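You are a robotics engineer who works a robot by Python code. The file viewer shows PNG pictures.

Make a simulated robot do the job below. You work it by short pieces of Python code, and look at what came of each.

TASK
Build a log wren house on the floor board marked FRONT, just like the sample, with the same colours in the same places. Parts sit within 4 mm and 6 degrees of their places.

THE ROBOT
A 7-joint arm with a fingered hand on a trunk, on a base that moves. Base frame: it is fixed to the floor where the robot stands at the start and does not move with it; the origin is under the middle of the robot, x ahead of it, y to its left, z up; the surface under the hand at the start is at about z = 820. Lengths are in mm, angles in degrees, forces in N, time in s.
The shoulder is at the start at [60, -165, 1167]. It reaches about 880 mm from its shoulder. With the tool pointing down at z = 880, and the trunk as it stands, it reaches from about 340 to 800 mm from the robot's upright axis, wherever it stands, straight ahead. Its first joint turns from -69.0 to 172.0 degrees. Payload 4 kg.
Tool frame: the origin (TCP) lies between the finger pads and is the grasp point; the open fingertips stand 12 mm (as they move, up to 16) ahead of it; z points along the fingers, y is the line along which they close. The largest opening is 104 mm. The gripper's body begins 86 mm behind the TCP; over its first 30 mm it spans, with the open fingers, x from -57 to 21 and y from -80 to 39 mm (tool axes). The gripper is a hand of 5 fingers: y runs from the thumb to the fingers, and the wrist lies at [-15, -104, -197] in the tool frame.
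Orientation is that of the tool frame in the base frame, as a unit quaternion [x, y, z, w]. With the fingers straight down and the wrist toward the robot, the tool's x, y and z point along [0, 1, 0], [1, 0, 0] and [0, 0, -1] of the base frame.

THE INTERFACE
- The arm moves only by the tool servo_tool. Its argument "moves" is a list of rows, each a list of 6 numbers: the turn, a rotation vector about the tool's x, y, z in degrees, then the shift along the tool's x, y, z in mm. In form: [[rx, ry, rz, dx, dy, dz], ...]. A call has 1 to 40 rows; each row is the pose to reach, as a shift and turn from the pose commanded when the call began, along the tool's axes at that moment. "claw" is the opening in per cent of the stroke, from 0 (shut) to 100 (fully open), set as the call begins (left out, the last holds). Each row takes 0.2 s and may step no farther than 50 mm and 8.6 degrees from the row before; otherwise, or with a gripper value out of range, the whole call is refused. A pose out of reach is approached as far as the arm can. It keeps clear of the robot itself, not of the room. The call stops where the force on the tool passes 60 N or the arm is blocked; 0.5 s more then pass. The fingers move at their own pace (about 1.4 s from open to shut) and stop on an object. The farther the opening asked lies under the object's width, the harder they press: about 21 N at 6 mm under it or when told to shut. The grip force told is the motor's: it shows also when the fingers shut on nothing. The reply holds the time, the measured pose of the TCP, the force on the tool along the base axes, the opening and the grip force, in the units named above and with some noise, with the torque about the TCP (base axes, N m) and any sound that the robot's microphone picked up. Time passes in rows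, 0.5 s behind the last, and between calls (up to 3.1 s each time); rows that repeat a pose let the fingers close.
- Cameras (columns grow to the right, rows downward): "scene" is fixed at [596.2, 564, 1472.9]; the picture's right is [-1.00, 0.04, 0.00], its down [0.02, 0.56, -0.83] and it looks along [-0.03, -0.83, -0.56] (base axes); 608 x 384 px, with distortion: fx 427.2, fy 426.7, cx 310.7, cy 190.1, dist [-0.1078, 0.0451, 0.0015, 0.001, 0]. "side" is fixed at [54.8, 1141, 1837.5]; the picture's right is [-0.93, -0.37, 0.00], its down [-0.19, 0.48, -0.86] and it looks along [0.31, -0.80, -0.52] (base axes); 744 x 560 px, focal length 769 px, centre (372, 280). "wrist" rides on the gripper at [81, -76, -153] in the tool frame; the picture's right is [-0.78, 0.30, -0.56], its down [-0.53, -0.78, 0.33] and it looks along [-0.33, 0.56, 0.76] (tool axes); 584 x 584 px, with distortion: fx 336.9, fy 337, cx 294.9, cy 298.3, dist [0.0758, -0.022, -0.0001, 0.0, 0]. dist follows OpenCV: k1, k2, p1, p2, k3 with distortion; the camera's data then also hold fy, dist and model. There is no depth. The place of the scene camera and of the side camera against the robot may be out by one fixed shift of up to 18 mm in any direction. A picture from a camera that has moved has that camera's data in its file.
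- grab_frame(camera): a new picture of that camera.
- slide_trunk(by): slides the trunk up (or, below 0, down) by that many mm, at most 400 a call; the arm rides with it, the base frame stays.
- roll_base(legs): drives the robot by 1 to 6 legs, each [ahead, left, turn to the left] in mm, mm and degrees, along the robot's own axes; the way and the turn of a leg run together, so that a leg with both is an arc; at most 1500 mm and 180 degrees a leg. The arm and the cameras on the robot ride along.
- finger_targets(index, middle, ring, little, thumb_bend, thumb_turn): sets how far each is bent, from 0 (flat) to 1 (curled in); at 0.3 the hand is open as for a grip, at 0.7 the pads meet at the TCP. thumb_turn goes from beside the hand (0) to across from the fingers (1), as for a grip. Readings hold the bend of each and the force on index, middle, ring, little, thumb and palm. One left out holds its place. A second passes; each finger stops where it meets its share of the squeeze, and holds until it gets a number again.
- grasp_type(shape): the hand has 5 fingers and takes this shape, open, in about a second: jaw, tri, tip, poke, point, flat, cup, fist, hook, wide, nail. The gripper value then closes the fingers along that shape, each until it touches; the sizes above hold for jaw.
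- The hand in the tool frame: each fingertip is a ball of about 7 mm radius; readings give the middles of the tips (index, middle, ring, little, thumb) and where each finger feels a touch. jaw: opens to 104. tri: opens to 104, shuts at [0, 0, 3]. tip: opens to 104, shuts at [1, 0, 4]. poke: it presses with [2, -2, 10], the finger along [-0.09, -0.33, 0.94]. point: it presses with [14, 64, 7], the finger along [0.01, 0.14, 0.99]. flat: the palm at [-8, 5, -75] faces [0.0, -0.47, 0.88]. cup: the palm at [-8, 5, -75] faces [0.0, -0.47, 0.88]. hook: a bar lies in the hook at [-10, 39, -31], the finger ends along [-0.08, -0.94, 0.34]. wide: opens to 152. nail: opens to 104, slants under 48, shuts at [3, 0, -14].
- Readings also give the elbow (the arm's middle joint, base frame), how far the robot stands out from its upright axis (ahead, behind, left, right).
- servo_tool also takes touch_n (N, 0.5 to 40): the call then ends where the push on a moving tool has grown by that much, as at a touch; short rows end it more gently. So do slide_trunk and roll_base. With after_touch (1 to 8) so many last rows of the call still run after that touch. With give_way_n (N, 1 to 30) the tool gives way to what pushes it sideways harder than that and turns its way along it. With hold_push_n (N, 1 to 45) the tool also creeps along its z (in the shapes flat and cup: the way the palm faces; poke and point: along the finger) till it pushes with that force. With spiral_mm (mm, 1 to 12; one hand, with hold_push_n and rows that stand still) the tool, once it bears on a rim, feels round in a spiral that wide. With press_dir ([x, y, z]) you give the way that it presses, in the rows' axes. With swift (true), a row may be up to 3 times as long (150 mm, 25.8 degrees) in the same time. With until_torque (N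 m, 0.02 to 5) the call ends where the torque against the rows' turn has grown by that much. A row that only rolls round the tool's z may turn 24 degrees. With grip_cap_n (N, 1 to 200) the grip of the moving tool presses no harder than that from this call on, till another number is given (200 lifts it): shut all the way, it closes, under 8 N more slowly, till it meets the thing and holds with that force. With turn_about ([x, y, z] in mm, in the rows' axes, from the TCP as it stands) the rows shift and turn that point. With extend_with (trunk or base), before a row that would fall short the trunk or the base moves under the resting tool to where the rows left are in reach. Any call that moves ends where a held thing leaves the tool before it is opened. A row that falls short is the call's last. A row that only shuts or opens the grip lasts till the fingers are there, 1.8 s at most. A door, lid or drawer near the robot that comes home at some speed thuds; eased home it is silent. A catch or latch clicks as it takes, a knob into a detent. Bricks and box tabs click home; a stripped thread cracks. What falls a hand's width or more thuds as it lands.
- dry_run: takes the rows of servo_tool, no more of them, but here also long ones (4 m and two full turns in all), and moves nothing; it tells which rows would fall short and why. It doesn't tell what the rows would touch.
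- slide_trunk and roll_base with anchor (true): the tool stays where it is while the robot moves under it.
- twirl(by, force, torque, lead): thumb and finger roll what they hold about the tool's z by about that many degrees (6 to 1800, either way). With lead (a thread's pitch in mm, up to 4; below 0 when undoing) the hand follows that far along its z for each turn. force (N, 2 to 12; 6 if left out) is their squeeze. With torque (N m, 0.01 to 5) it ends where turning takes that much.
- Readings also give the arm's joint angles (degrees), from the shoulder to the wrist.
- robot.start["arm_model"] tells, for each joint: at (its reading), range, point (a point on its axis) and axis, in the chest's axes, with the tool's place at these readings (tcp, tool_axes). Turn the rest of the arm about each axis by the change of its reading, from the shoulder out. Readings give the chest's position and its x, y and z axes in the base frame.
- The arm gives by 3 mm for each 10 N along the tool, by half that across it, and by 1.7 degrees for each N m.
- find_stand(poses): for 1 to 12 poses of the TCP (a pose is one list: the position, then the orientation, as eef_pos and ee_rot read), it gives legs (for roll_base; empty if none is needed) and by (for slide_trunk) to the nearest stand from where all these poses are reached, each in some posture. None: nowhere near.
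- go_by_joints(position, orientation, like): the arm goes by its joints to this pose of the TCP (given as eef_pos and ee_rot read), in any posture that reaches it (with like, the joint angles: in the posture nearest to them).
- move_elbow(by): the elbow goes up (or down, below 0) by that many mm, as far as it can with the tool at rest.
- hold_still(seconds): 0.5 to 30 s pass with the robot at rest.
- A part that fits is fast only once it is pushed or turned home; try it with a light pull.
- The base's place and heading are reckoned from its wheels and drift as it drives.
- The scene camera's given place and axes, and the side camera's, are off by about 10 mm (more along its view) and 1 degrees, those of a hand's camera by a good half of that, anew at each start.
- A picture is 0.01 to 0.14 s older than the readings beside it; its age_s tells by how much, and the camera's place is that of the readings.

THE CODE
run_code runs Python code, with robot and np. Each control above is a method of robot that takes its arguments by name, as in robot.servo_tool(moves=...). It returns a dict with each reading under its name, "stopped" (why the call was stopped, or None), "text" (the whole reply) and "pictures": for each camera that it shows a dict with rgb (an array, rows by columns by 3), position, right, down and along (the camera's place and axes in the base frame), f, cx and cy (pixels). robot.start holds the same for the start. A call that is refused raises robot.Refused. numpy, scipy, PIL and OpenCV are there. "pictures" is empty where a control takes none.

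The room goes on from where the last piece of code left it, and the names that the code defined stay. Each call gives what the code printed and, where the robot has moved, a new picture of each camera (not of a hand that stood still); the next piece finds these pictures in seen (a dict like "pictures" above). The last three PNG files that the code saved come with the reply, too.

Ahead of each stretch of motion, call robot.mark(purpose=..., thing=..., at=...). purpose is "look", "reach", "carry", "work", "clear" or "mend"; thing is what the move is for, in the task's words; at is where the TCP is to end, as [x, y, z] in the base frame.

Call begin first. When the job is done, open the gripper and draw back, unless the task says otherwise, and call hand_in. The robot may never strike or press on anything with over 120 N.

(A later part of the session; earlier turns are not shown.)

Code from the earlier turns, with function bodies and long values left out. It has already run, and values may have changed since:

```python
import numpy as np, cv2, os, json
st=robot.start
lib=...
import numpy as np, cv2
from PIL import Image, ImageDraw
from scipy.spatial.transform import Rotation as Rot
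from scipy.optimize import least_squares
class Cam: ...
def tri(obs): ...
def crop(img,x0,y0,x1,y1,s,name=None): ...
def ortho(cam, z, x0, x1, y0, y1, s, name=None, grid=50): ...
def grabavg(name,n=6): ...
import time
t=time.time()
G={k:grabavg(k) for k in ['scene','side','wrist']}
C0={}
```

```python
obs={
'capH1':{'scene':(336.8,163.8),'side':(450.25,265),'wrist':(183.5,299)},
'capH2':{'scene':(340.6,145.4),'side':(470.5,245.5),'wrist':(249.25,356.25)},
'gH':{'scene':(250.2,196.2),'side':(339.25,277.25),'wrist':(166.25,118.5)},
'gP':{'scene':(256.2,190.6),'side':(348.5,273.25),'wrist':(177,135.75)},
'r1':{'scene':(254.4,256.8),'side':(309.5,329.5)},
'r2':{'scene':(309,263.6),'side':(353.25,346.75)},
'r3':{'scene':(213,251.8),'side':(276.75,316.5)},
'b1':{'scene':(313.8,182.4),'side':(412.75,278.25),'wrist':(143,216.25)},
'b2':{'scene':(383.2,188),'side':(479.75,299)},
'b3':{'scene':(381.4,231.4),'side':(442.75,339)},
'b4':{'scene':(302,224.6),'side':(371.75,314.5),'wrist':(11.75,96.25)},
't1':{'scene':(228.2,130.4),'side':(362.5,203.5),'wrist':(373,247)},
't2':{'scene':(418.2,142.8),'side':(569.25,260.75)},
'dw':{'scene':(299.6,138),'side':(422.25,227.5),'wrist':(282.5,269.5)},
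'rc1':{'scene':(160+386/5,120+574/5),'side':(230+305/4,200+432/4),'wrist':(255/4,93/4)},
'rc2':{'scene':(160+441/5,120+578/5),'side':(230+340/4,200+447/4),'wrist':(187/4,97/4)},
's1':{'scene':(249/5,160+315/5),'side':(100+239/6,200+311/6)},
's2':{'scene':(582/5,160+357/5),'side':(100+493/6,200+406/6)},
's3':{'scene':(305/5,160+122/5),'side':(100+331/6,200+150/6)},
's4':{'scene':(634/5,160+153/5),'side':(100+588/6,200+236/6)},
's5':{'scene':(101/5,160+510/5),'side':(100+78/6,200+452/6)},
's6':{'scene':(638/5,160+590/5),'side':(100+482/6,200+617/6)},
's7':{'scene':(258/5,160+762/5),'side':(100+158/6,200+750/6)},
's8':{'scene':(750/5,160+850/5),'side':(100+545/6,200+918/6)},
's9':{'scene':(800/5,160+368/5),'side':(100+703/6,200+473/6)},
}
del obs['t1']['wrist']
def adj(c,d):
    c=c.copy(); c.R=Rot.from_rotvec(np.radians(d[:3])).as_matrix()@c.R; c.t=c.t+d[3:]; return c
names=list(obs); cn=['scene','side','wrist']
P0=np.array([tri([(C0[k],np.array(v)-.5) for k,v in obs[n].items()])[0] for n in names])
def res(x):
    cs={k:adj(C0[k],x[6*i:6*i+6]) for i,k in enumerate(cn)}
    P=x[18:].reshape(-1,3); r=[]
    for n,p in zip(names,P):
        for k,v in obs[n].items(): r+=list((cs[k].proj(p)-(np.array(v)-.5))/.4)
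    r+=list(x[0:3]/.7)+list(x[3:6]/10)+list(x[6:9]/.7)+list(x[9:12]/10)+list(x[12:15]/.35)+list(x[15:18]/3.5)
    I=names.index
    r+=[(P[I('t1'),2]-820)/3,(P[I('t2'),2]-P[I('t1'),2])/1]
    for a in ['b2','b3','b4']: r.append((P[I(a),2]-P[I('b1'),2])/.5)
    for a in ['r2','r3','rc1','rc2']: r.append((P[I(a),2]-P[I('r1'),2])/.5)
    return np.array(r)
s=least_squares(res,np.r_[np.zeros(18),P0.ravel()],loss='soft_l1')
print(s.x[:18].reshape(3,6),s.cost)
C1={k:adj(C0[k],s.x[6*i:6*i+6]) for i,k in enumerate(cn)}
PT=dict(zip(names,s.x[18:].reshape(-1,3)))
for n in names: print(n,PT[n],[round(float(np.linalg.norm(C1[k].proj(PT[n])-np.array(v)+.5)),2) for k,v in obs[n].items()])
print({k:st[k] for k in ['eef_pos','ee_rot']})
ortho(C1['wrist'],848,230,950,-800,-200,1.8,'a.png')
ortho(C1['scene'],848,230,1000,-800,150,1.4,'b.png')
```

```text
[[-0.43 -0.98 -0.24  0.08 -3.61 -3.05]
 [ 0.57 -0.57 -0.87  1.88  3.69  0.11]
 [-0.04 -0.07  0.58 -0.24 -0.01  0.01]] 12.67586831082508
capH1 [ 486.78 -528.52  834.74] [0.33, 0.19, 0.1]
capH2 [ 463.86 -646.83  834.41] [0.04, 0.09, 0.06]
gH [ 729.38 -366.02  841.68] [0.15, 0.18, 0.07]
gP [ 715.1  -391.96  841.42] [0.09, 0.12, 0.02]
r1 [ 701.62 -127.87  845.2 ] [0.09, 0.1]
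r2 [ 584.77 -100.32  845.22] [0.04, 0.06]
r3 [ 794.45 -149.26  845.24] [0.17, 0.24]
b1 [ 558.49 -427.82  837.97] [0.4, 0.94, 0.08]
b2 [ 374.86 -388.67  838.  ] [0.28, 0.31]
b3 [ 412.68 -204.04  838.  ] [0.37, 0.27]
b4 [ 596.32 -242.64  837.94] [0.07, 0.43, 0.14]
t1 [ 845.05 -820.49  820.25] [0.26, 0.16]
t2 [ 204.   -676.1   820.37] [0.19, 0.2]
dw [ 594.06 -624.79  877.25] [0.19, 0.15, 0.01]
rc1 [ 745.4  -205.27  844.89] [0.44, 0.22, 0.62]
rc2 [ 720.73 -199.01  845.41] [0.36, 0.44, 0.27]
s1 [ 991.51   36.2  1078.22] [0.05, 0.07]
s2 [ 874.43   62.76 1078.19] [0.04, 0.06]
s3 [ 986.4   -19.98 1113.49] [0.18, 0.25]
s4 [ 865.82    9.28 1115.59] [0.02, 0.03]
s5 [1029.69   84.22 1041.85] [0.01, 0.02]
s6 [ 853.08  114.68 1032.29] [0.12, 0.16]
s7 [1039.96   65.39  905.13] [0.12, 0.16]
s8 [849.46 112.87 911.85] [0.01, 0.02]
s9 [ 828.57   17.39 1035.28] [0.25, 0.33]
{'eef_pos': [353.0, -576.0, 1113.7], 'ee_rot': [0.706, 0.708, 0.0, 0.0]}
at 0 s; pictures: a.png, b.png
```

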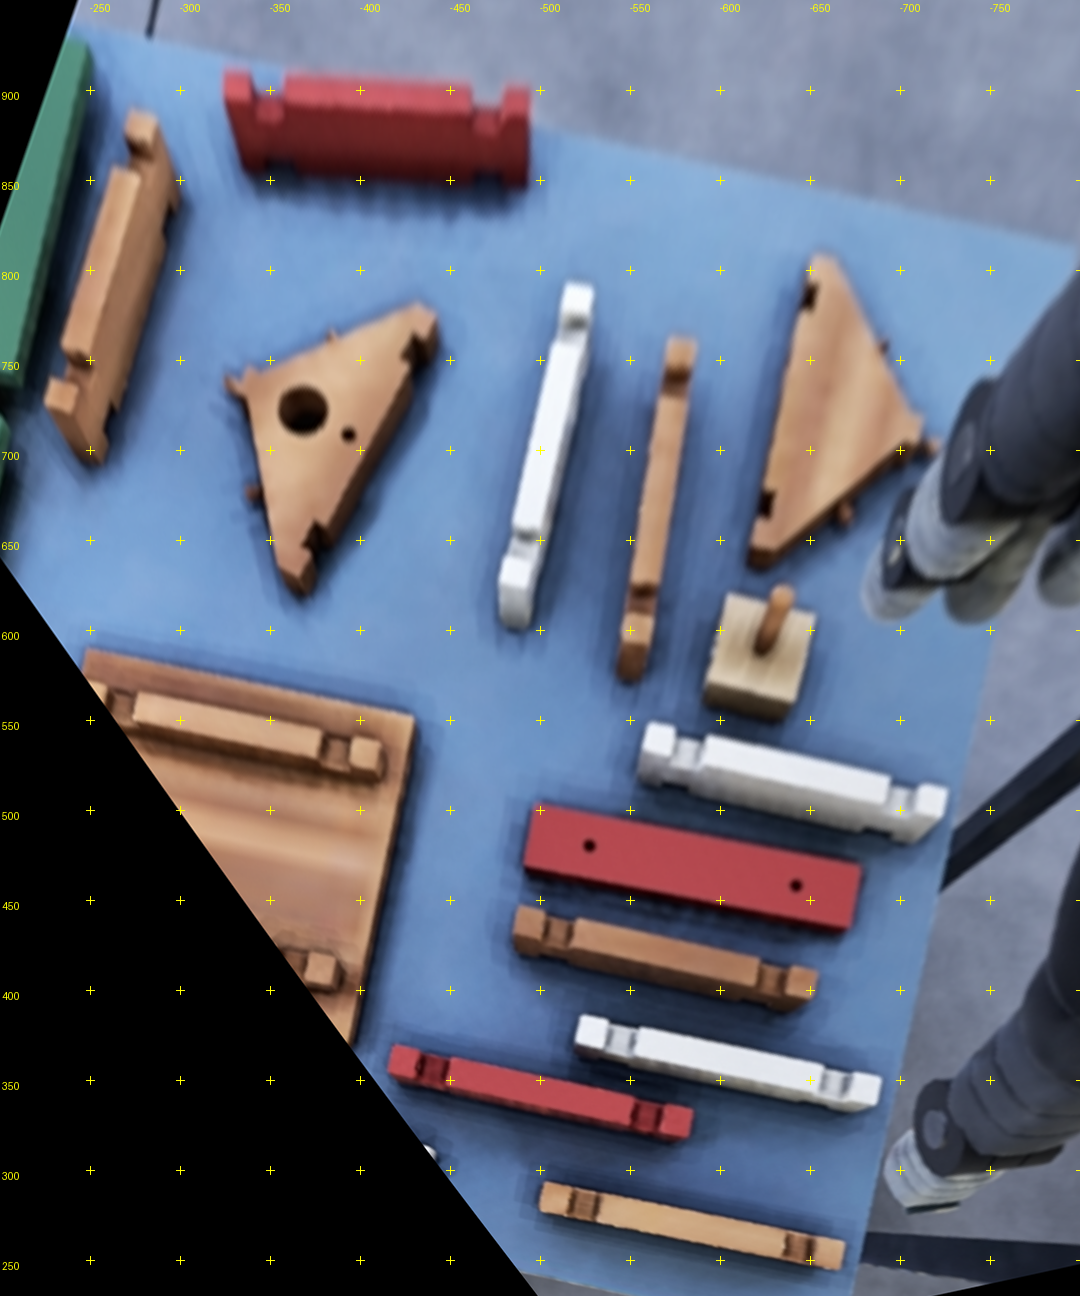

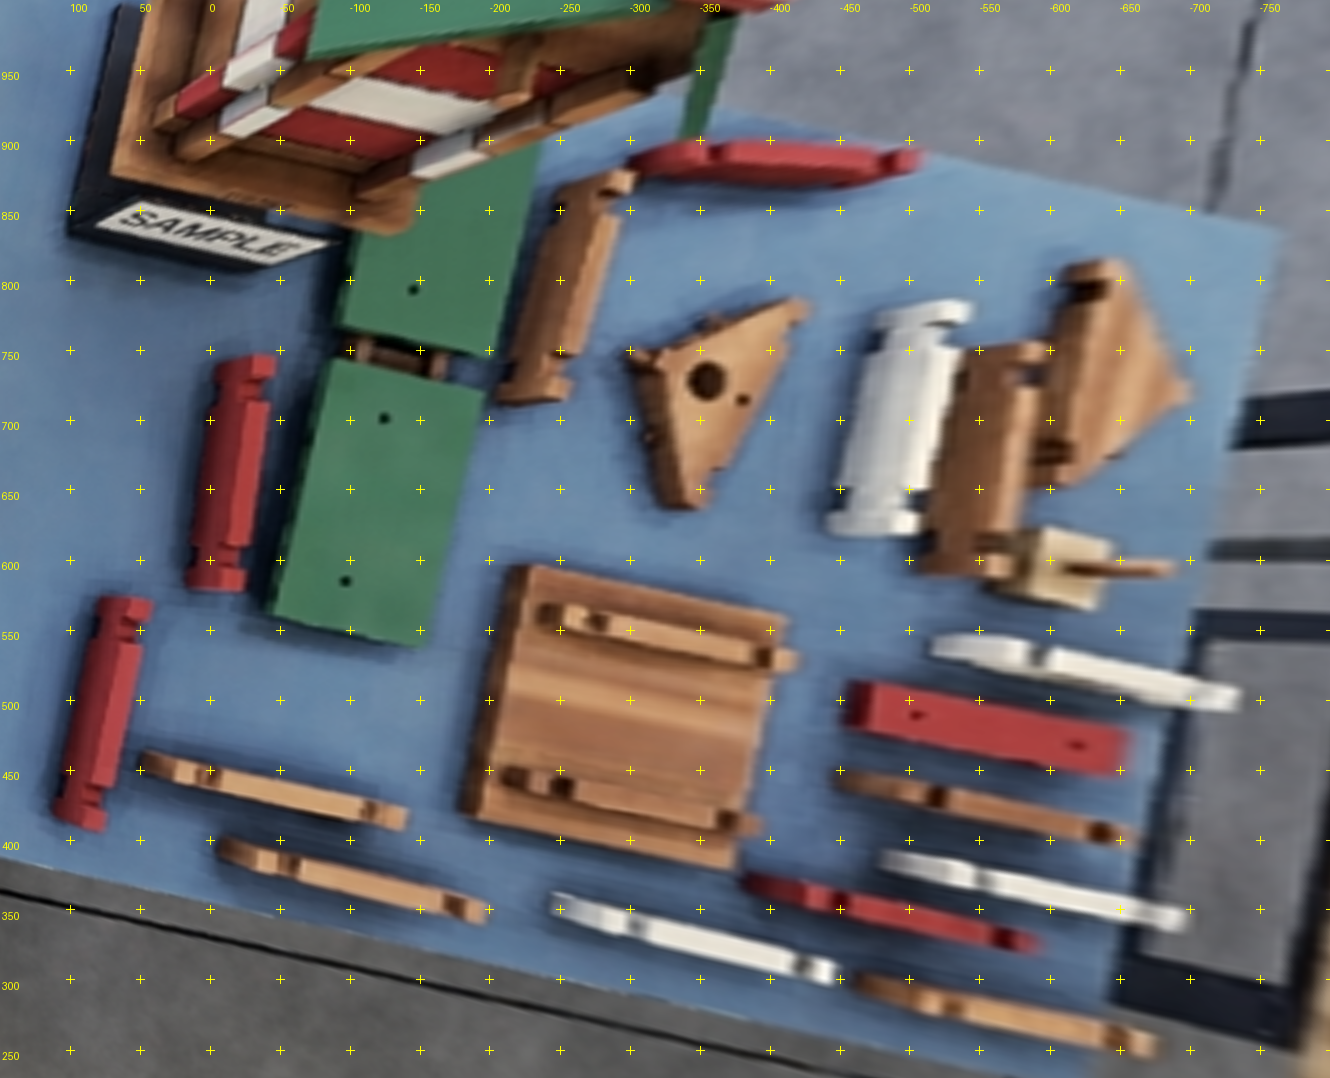

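```python
lib2 = r'''
from scipy.ndimage import map_coordinates, gaussian_filter1d
import copy
def Rz(a): 
    a=np.radians(a); return np.array([[np.cos(a),-np.sin(a),0],[np.sin(a),np.cos(a),0],[0,0,1]])
def Rx(a):
    a=np.radians(a); return np.array([[1,0,0],[0,np.cos(a),-np.sin(a)],[0,np.sin(a),np.cos(a)]])
def Ry(a):
    a=np.radians(a); return np.array([[np.cos(a),0,np.sin(a)],[0,1,0],[-np.sin(a),0,np.cos(a)]])
def RV(v): return Rot.from_rotvec(np.radians(v)).as_matrix()
def rv(R): return np.degrees(Rot.from_matrix(R).as_rotvec())
def TT(R=None,t=(0,0,0)):
    T=np.eye(4); T[:3,:3]=np.eye(3) if R is None else R; T[:3,3]=t; return T
def ap(T,P): return np.asarray(P,float)@T[:3,:3].T+T[:3,3]
inv=np.linalg.inv
def notch(c,z,sg,p):
    w=p['nw']/2; ch=p['ch']; d=p['nd']
    return [(c-w-ch,z),(c-w,z+sg*ch),(c-w,z+sg*d),(c+w,z+sg*d),(c+w,z+sg*ch),(c+w+ch,z)]
def shape(kind,p):
    # returns profile (x,z) ccw, thickness along y, circles [(centre,axis,radius)], pegs [(base,dir,len,radius)]
    L=p['L']/2; H=p['H']/2; S=p['S']/2; circ=[]; pegs=[]
    if kind=='log':
        pr=[(-L,-H)]+notch(-S,-H,1,p)+notch(S,-H,1,p)+[(L,-H),(L,H)]+notch(S,H,-1,p)[::-1]+notch(-S,H,-1,p)[::-1]+[(-L,H)]; t=p['W']
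    elif kind=='sill':
        H=p['sH']; pr=[(-L,0),(L,0),(L,H)]+notch(S,H,-1,p)[::-1]+notch(-S,H,-1,p)[::-1]+[(-L,H)]; t=p['W']
    elif kind=='gable':
        Lg=p['gL']/2; e=p['ge']; tn=np.tan(np.radians(p['ga'])); n=p['gn']/2; zs=e+(Lg-n)*tn
        pr=[(-Lg,0)]+notch(-S,0,1,p)+notch(S,0,1,p)+[(Lg,0),(Lg,e),(n,zs),(n,p['gh']),(-n,p['gh']),(-n,zs),(-Lg,e)]; t=p['W']
    elif kind=='floor':
        a=p['fL']/2; pr=[(-a,-p['fT']),(a,-p['fT']),(a,0),(-a,0)]; t=p['fW']
    elif kind=='roof':
        a=p['rL']/2; pr=[(-a,0),(a,0),(a,p['rT']),(-a,p['rT'])]; t=p['rW']
        circ=[((s*S,p['rh'],p['rT']),2,p['hr']) for s in(-1,1)]
    elif kind=='cap':
        a=p['cL']/2; pr=[(-a,0),(a,0),(a,p['cT']),(-a,p['cT'])]; t=p['cW']
        circ=[((s*S,0,p['cT']),2,p['hr']) for s in(-1,1)]
    elif kind=='block':
        a=p['bL']/2; pr=[(-a,0),(a,0),(a,p['bT']),(-a,p['bT'])]; t=p['bL']
    elif kind=='table':
        a=p['tL']/2; pr=[(-a,-p['tT']),(a,-p['tT']),(a,0),(-a,0)]; t=p['tW']
    elif kind=='gableF':
        pr,t,_,_=shape('gable',p)
        circ=[((0,s*t/2,p['eh']),1,p['er']) for s in(-1,1)]+[((0,s*t/2,p['ph']),1,p['pr']) for s in(-1,1)]
    return np.array(pr,float),t,circ,pegs
NC=12
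def edges(kind,p):
    pr,t,circ,_=shape(kind,p); n=len(pr)
    A=np.c_[pr[:,0],np.full(n,-t/2),pr[:,1]]; B=A+[0,t,0]
    E=[np.stack([A,np.roll(A,-1,0)],1),np.stack([B,np.roll(B,-1,0)],1),np.stack([A,B],1)]
    for c,ax,r in circ:
        a=np.arange(NC+1)*2*np.pi/NC; r=r*1.023
        q=np.c_[np.cos(a),np.sin(a),0*a] if ax==2 else np.c_[np.cos(a),0*a,np.sin(a)]
        q=q*r+c; E.append(np.stack([q[:-1],q[1:]],1))
    return np.concatenate(E)
def inpoly(pr,x,z):
    a=pr; b=np.roll(pr,-1,0)
    x=x[:,None]; z=z[:,None]
    with np.errstate(all='ignore'):
        c=((a[:,1]>z)!=(b[:,1]>z))&(x<(b[:,0]-a[:,0])*(z-a[:,1])/(b[:,1]-a[:,1])+a[:,0])
    return c.sum(1)%2==1
def raycast(kind,p,T,o,D):
    # first hit parameter s for rays o+s*D
    pr,t,_,_=shape(kind,p); Ti=inv(T); o=ap(Ti,o); D=D@Ti[:3,:3].T
    best=np.full(len(D),np.inf)
    lo=np.array([pr[:,0].min(),-t/2,pr[:,1].min()]); hi=np.array([pr[:,0].max(),t/2,pr[:,1].max()])
    with np.errstate(all='ignore'):
        t1=(lo-o)/D; t2=(hi-o)/D
        m=np.where((np.minimum(t1,t2).max(1)<=np.maximum(t1,t2).min(1)+1e-9)&(np.maximum(t1,t2).min(1)>0))[0]
        if len(m)==0: return best
        d=D[m]; b=np.full(len(m),np.inf)
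        for y in(-t/2,t/2):
            s=(y-o[1])/d[:,1]; ok=inpoly(pr,o[0]+s*d[:,0],o[2]+s*d[:,2])&(s>0); b=np.where(ok,np.minimum(b,s),b)
        a=pr; e=np.roll(pr,-1,0)-pr
        den=d[:,0,None]*e[:,1]-d[:,2,None]*e[:,0]
        s=((a[:,0]-o[0])*e[:,1]-(a[:,1]-o[2])*e[:,0])/den
        u=((a[:,0]-o[0])*d[:,2,None]-(a[:,1]-o[2])*d[:,0,None])/den
        ok=(u>=0)&(u<=1)&(s>0)&(abs(o[1]+s*d[:,1,None])<=t/2)
        b=np.minimum(b,np.where(ok,s,np.inf).min(1))
    best[m]=b; return best
def samples(cam,parts,p,step=3.0,only=None,mask=None):
    # parts: {name:(kind,T)} -> visible edge samples
    out=[]; Hh,Ww=cam.img.shape[:2]
    for nm,(kind,T) in parts.items():
        E=ap(T,edges(kind,p)); q=(E-cam.t)@cam.R
        for i,e in enumerate(E):
            if kind=='table':
                n=150
            else:
                if q[i,:,2].min()<20 or (np.hypot(q[i,:,0],q[i,:,1])/q[i,:,2]).min()>1.5: continue
                uv=cam.proj(e); n=max(1,min(60,int(np.linalg.norm(uv[1]-uv[0])/step)))
            f=(np.arange(n)+.5)/n; out.append((nm,np.full(n,i),f,e[0]+f[:,None]*(e[1]-e[0]),np.tile(e[1]-e[0],(n,1))))
    if not out: return None
    nm=np.concatenate([[o[0]]*len(o[1]) for o in out]); ei,f,P,D=[np.concatenate([o[k] for o in out]) for k in(1,2,3,4)]
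    q=(P-cam.t)@cam.R; uv=cam.proj(P)
    ok=(q[:,2]>20)&(np.hypot(q[:,0],q[:,1])<1.3*q[:,2])&(uv[:,0]>4)&(uv[:,1]>4)&(uv[:,0]<Ww-5)&(uv[:,1]<Hh-5)
    nm,ei,f,P,D,uv=[a[ok] for a in(nm,ei,f,P,D,uv)]
    V=P-cam.t; dist=np.linalg.norm(V,axis=1); V=V/dist[:,None]; ok=np.ones(len(P),bool)
    for n_,(kind,T) in parts.items(): ok&=raycast(kind,p,T,cam.t,V)>dist-0.6
    if mask is not None: ok&=~mask[uv[:,1].round().astype(int),uv[:,0].round().astype(int)]
    nm,ei,f,P,D,uv,dist=[a[ok] for a in(nm,ei,f,P,D,uv,dist)]
    ln=np.linalg.norm(D,axis=1); Dn=D/ln[:,None]
    tg=cam.proj(P+.2*Dn)-cam.proj(P-.2*Dn); sc=np.linalg.norm(tg,axis=1); tg/=sc[:,None]
    return dict(nm=nm,ei=ei,f=f,P=P,uv=uv,tg=tg,n=np.c_[-tg[:,1],tg[:,0]],lpx=ln*sc/.4,dist=dist)
def measure(cam,s,rng=3.0,sep=2.6,thr=5.0,only=None):
    from scipy.spatial import cKDTree
    uv,n,tg=s['uv'],s['n'],s['tg']; N=len(uv)
    gap=np.full(N,99.)
    pairs=cKDTree(uv).query_pairs(2*rng+3,output_type='ndarray')
    if len(pairs):
        pairs=np.r_[pairs,pairs[:,::-1]]; i,j=pairs.T; d=uv[j]-uv[i]
        dn=abs((d*n[i]).sum(1)); dt=abs((d*tg[i]).sum(1)); par=abs((tg[i]*tg[j]).sum(1))>.8
        m=(dt<2.0)&par&(dn>0.7); np.minimum.at(gap,i[m],dn[m])
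    keep=(gap>sep)&((s['lpx']>3.5)|(s['ei']>=0)&s.get('circ',False))
    if only is not None: keep&=np.isin(s['nm'],only)
    idx=np.where(keep)[0]
    if len(idx)==0: return None
    o=np.arange(-rng-1.5,rng+1.51,.25)
    Q=uv[idx,None,None]+o[None,:,None,None]*n[idx,None,None]+np.array([-.8,0,.8])[None,None,:,None]*tg[idx,None,None]
    img=np.asarray(cam.img,np.float32); sh=Q.shape[:3]
    Qf=Q.reshape(len(idx),-1,2).astype(np.float32)
    pf=np.stack([map_coordinates(img[...,c],[Q[...,1].ravel(),Q[...,0].ravel()],order=3,mode='nearest').reshape(sh) for c in range(3)],-1).mean(2)
    g=np.linalg.norm(gaussian_filter1d(pf,2.4,axis=1,order=1),axis=2)*4
    lim=np.minimum(rng,np.maximum(gap[idx]/2,1.2))
    pk=np.zeros_like(g,bool); pk[:,1:-1]=(g[:,1:-1]>g[:,:-2])&(g[:,1:-1]>=g[:,2:])
    sc=np.where(pk&(abs(o)[None]<=lim[:,None]),g*np.exp(-.5*(o/(rng*.8))**2),0)
    k=sc.argmax(1); r=np.arange(len(idx)); ok=(sc[r,k]>0)&(g[r,k]>thr); k=np.clip(k,1,len(o)-2)
    a,b,c=g[r,k-1],g[r,k],g[r,k+1]
    off=o[k]+.25*np.clip(.5*(a-c)/np.minimum(a-2*b+c,-1e-9),-1,1)
    idx=idx[ok]
    return dict(nm=s['nm'][idx],ei=s['ei'][idx],f=s['f'][idx],n=n[idx],tgt=uv[idx]+off[ok,None]*n[idx],w=np.clip(b[ok]/25,.25,1),off=off[ok])
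def overlay(cam,parts,p,box=None,s=3,name=None,mask=None,meas=None,pts=None):
    Hh,Ww=cam.img.shape[:2]; box=box or (0,0,Ww,Hh); im=crop(cam.img,*box,s); d=ImageDraw.Draw(im)
    sm=samples(cam,parts,p,step=1.5,mask=mask)
    if sm is not None:
        for u,v in (sm['uv']+.5-box[:2])*s: d.rectangle([u-.5,v-.5,u+.5,v+.5],fill=(255,255,0))
    if pts is not None:
        for u,v in (cam.proj(np.array(pts,float))+.5-box[:2])*s: d.ellipse([u-3,v-3,u+3,v+3],outline=(255,0,255))
    if name: im.save(name)
    return im
def fit(views,p,free,rngs=(3,2,1.5),extra=None,verbose=True,step=3.0):
    # views: dicts with cam(p)->Cam, parts(p)->{name:(kind,T)}, only, mask, sig ; free: {name:(mean or None,sigma)}
    p=dict(p); keys=list(free); mu=np.array([p[k] if free[k][0] is None else free[k][0] for k in keys],float); sg=np.array([free[k][1] for k in keys],float)
    for rng in rngs:
        Ms=[]
        for v in views:
            c=v['cam'](p); prt=v['parts'](p); s=samples(c,prt,p,step=step,mask=v.get('mask'))
            if s is None or len(s['uv'])==0: Ms.append(None); continue
            nb={nm:3*len(shape(k,p)[0]) for nm,(k,T) in prt.items()}; s['circ']=s['ei']>=np.array([nb[a] for a in s['nm']])
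            m=measure(c,s,rng=rng,only=v.get('only'),sep=v.get('sep',2.6))
            if m is not None and len(m['nm']): m['grp']={a:np.where(m['nm']==a)[0] for a in set(m['nm'])}
            else: m=None
            Ms.append(m)
        def vres(v,m,q,ec):
            c=v['cam'](q); prt=v['parts'](q); P=np.zeros((len(m['f']),3))
            for a,ii in m['grp'].items():
                k,T=prt[a]
                if k not in ec: ec[k]=edges(k,q)
                e=ec[k][m['ei'][ii]]; P[ii]=ap(T,e[:,0]+m['f'][ii,None]*(e[:,1]-e[:,0]))
            return ((c.proj(P)-m['tgt'])*m['n']).sum(1)
        def allres(x):
            q=dict(p); q.update(zip(keys,x)); ec={}
            r=[vres(v,m,q,ec) for v,m in zip(views,Ms) if m is not None]
            return np.concatenate(r+[np.zeros(0)]),(np.asarray(extra(q),float) if extra else np.zeros(0))
        W=np.concatenate([m['w']/v.get('sig',1.0) for v,m in zip(views,Ms) if m is not None]+[np.zeros(0)])
        x=np.array([p[k] for k in keys],float); r,e=allres(x)
        J=np.zeros((len(r),len(x))); Je=np.zeros((len(e),len(x)))
        for i in range(len(x)):
            y=x.copy(); y[i]+=.01; r2,e2=allres(y); J[:,i]=(r2-r)/.01; Je[:,i]=(e2-e)/.01
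        dx=np.zeros(len(x))
        for it in range(8):
            rr=r+J@dx; w=W/np.sqrt(1+(rr/max(.35,rng*(.5 if it<3 else .2)))**2)
            A=(J*w[:,None]**2).T@J+Je.T@Je+np.diag(1/sg**2); b=-(J*w[:,None]**2).T@r-Je.T@e-(x-mu)/sg**2
            dx=np.linalg.solve(A,b)
        p.update(zip(keys,x+dx)); rr=r+J@dx
        if verbose: print('rng',rng,'n',len(r),'med',round(float(np.median(abs(rr))),3) if len(r) else None)
    sd=dict(zip(keys,np.sqrt(np.diag(inv(A)))))
    return p,sd
'''
open('lib2.py','w').write(lib2); exec(lib2)
p=dict(L=168,W=16,H=30,S=120,nw=17.5,nd=7.5,ch=1.5,sH=15,gL=168,ge=10,ga=38,gn=14,gh=75,fL=188,fW=188,fT=14,rL=180,rW=110,rT=6,rh=18,hr=3.2,cL=180,cW=36,cT=10,bL=48,bT=18,tL=656,tW=1100,tT=25,eh=48,er=14,ph=19,pr=4,zt=823,zr=839,zg=823)
# log tops: two end pixels in the top views above (x,y,yaw)
def wl(u,v): return np.array([950-v/1.8,-200-u/1.8])
def sl(u,v): return np.array([1000-v/1.4,150-u/1.4])
ends={'Rfar':(wl(224,85),wl(531,100),'wrist'),'Bfar':(wl(58,410),wl(143,112),'wrist'),'Wfar':(wl(515,588),wl(579,285),'wrist'),'Bmid':(wl(636,643),wl(682,339),'wrist'),
'W3':(wl(646,738),wl(946,802),'wrist'),'B3':(wl(517,919),wl(818,984),'wrist'),'W2':(wl(580,1029),wl(880,1091),'wrist'),'R2':(wl(392,1058),wl(691,1123),'wrist'),'B2':(wl(542,1196),wl(843,1255),'wrist'),
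'W1':(sl(590,912),sl(835,972),'scene'),'B0':(sl(245,855),sl(487,912),'scene'),'B1':(sl(170,770),sl(407,818),'scene'),'R0':(sl(93,830),sl(141,600),'scene'),'R1':(sl(233,591),sl(264,357),'scene')}
LOGS=list(ends)
for n,(a,b,c) in ends.items():
    cam=C1[c]; A,B=[cam.hit(cam.proj(np.r_[q,848]),853) for q in(a,b)]
    m=(A+B)/2; p[n+'x'],p[n+'y'],p[n+'a']=m[0],m[1],np.degrees(np.arctan2(*(B-A)[1::-1])); print(n,m,round(p[n+'a'],1),np.linalg.norm(B-A).round(1))
p.update(hx=485.6,hy=-315.8,ha=-11.6,capx=475.3,capy=-587.7,capa=-101,blkx=592,blky=-622,blka=-12,ro1x=639.0,ro1y=-131.8,ro1a=-13.2,ro2x=848.7,ro2y=-180.5,ro2a=-13,tbx=645,tby=-211.5,tba=-12.7)
# gables: origin = middle of the base edge, angle = direction of the apex
p.update(gFx=706,gFy=-408.5,gFa=61.3,gBx=724,gBy=-642,gBa=-102)
def flatgable(x,y,a,z,p):
    ux=Rz(a)@[1,0,0]; R=np.c_[np.cross([0,0,1],ux),[0,0,1],ux]; return TT(R,(x,y,z+p['W']/2))
def house(p): return TT(Rz(p['ha']),(p['hx'],p['hy'],p['zt']+p['fT']))
def startparts(p):
    d={n:('log',TT(Rz(p[n+'a']),(p[n+'x'],p[n+'y'],p['zt']+p['H']/2))) for n in LOGS}
    Hs=house(p); d['floor']=('floor',Hs)
    d['sillF']=('sill',Hs@TT(Rz(90),(-p['S']/2,0,0))); d['sillB']=('sill',Hs@TT(Rz(90),(p['S']/2,0,0)))
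    d['cap']=('cap',TT(Rz(p['capa']),(p['capx'],p['capy'],p['zt']))); d['blk']=('block',TT(Rz(p['blka']),(p['blkx'],p['blky'],p['zt'])))
    for n in('ro1','ro2'): d[n]=('roof',TT(Rz(p[n+'a']),(p[n+'x'],p[n+'y'],p['zr'])))
    d['gF']=('gableF',flatgable(p['gFx'],p['gFy'],p['gFa'],p['zg'],p)); d['gB']=('gable',flatgable(p['gBx'],p['gBy'],p['gBa'],p['zg'],p))
    d['table']=('table',TT(Rz(p['tba']),(p['tbx'],p['tby'],p['zt'])))
    return d
t=time.time()
overlay(C1['wrist'],startparts(p),p,(0,0,380,584),3,'a.png')
overlay(C1['scene'],startparts(p),p,(150,120,450,360),5,'b.png')
overlay(C1['side'],startparts(p),p,(20,190,590,560),2.5,'c.png'); print(time.time()-t)
```

```text
Rfar [ 891.18 -410.73  853.  ] -92.8 168.7
Bfar [ 798.69 -258.69  853.  ] -15.9 170.1
Wfar [ 702.35 -503.77  853.  ] -11.9 170.0
Bmid [ 672.44 -565.25  853.  ] -8.6 168.8
W3 [ 519.29 -640.45  853.  ] -102.0 168.4
B3 [ 419.67 -569.92  853.  ] -102.2 169.0
W2 [ 360.11 -604.22  853.  ] -101.7 168.2
R2 [ 343.37 -500.76  853.  ] -102.3 168.0
B2 [ 269.27 -583.64  853.  ] -101.1 168.4
W1 [ 329.31 -351.54  853.  ] -103.8 178.7
B0 [ 370.76 -106.03  853.  ] -103.3 176.2
B1 [434.17 -51.11 853.  ] -101.4 171.3
R0 [490.15  70.4  853.  ] -11.8 166.5
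R1 [660.9  -22.77 853.  ] -7.5 167.2
1.7893404960632324
at 0 s; pictures: a.png, b.png, c.png
```

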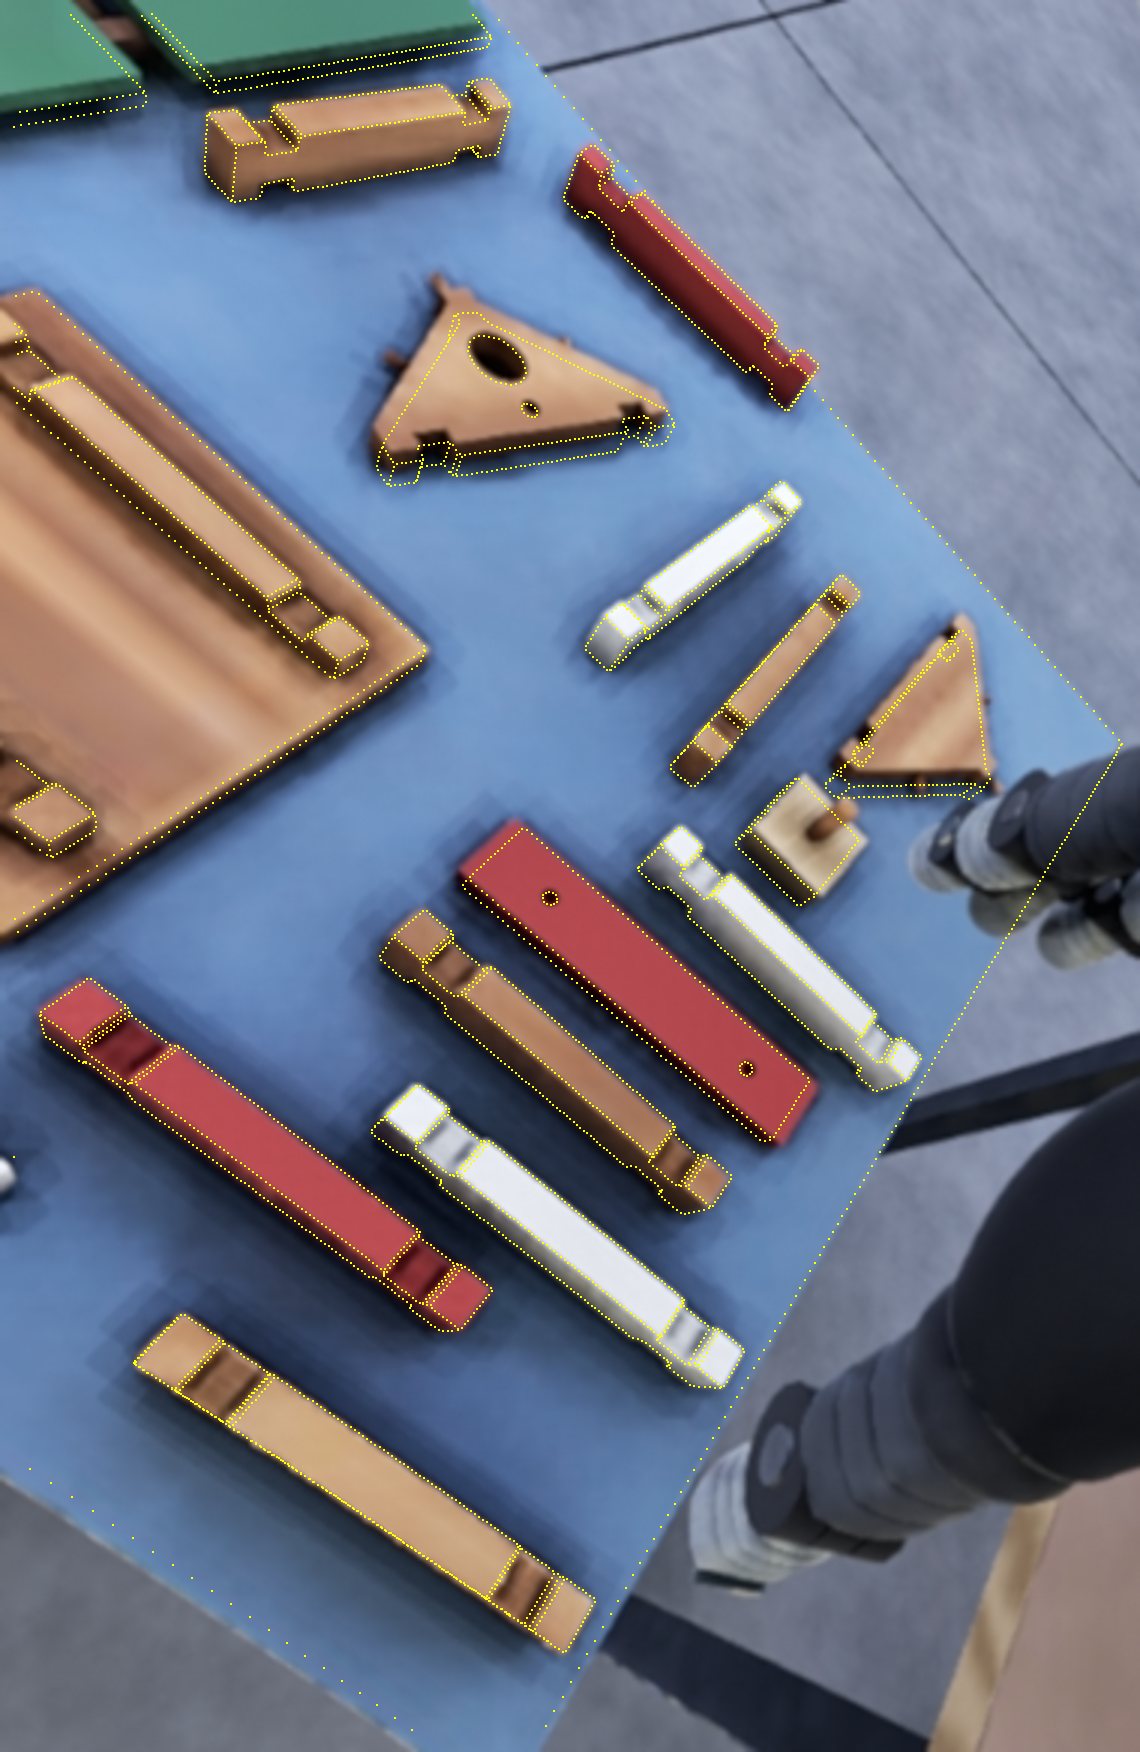

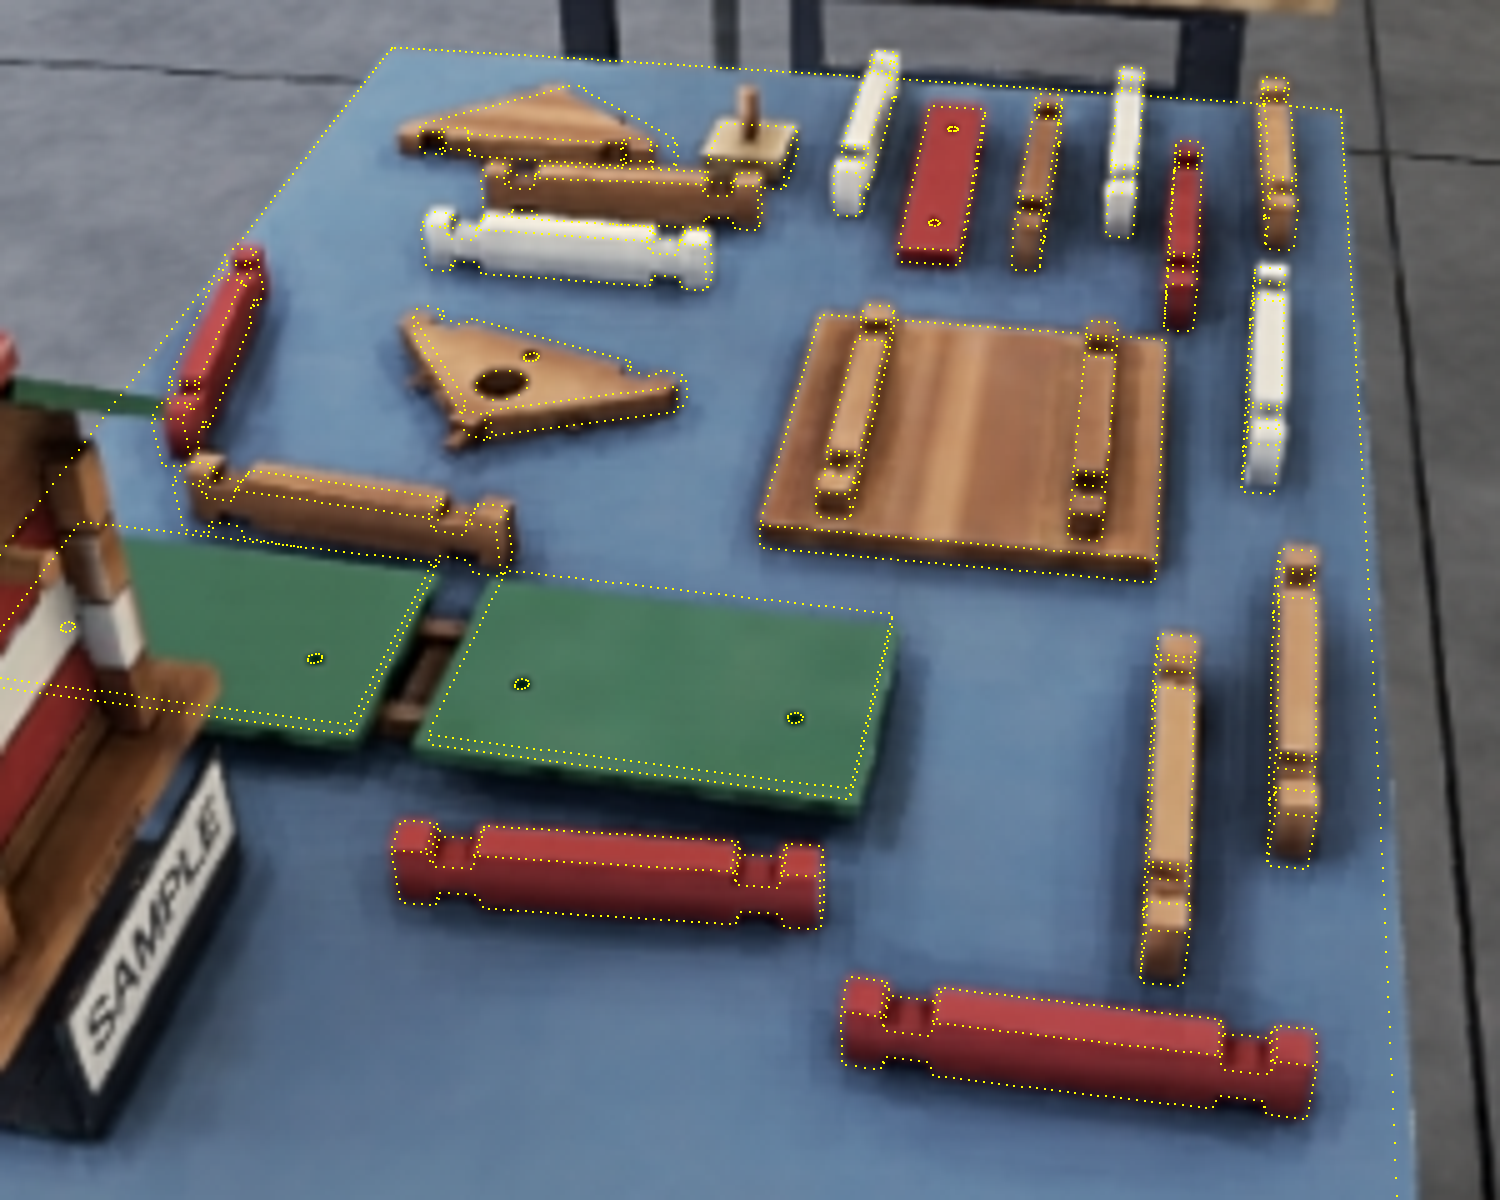

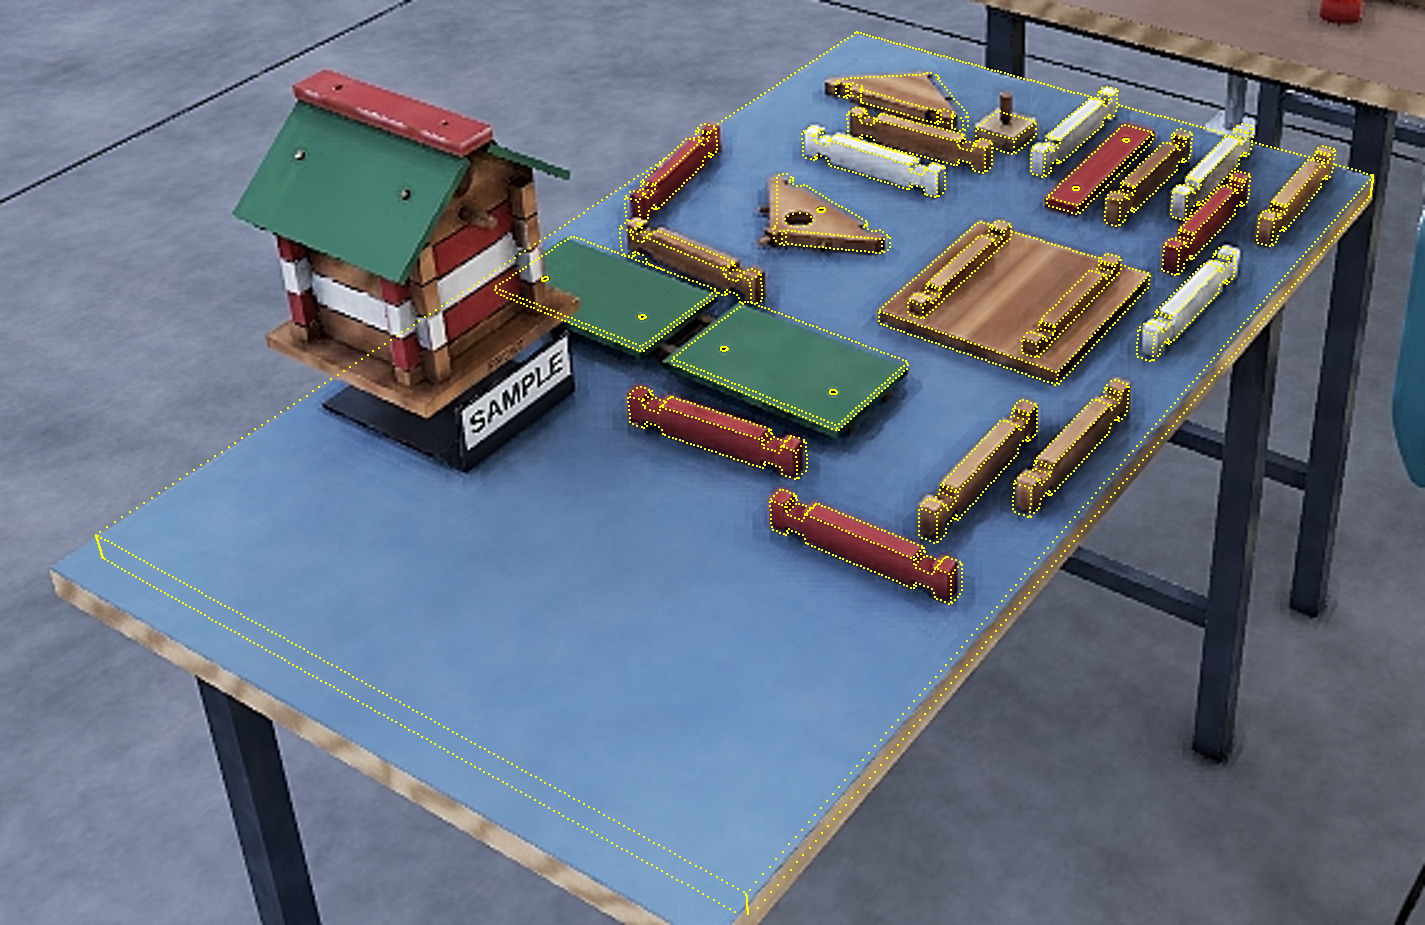

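```python
ortho(C1['wrist'],841.5,610,830,-730,-300,3.4,'a.png',grid=20)
crop(C1['side'].img,315,210,410,300,13,'b.png')
crop(C1['scene'].img,222,130,320,218,13,'c.png')
```

```text
at 0 s; pictures: a.png, b.png, c.png
```

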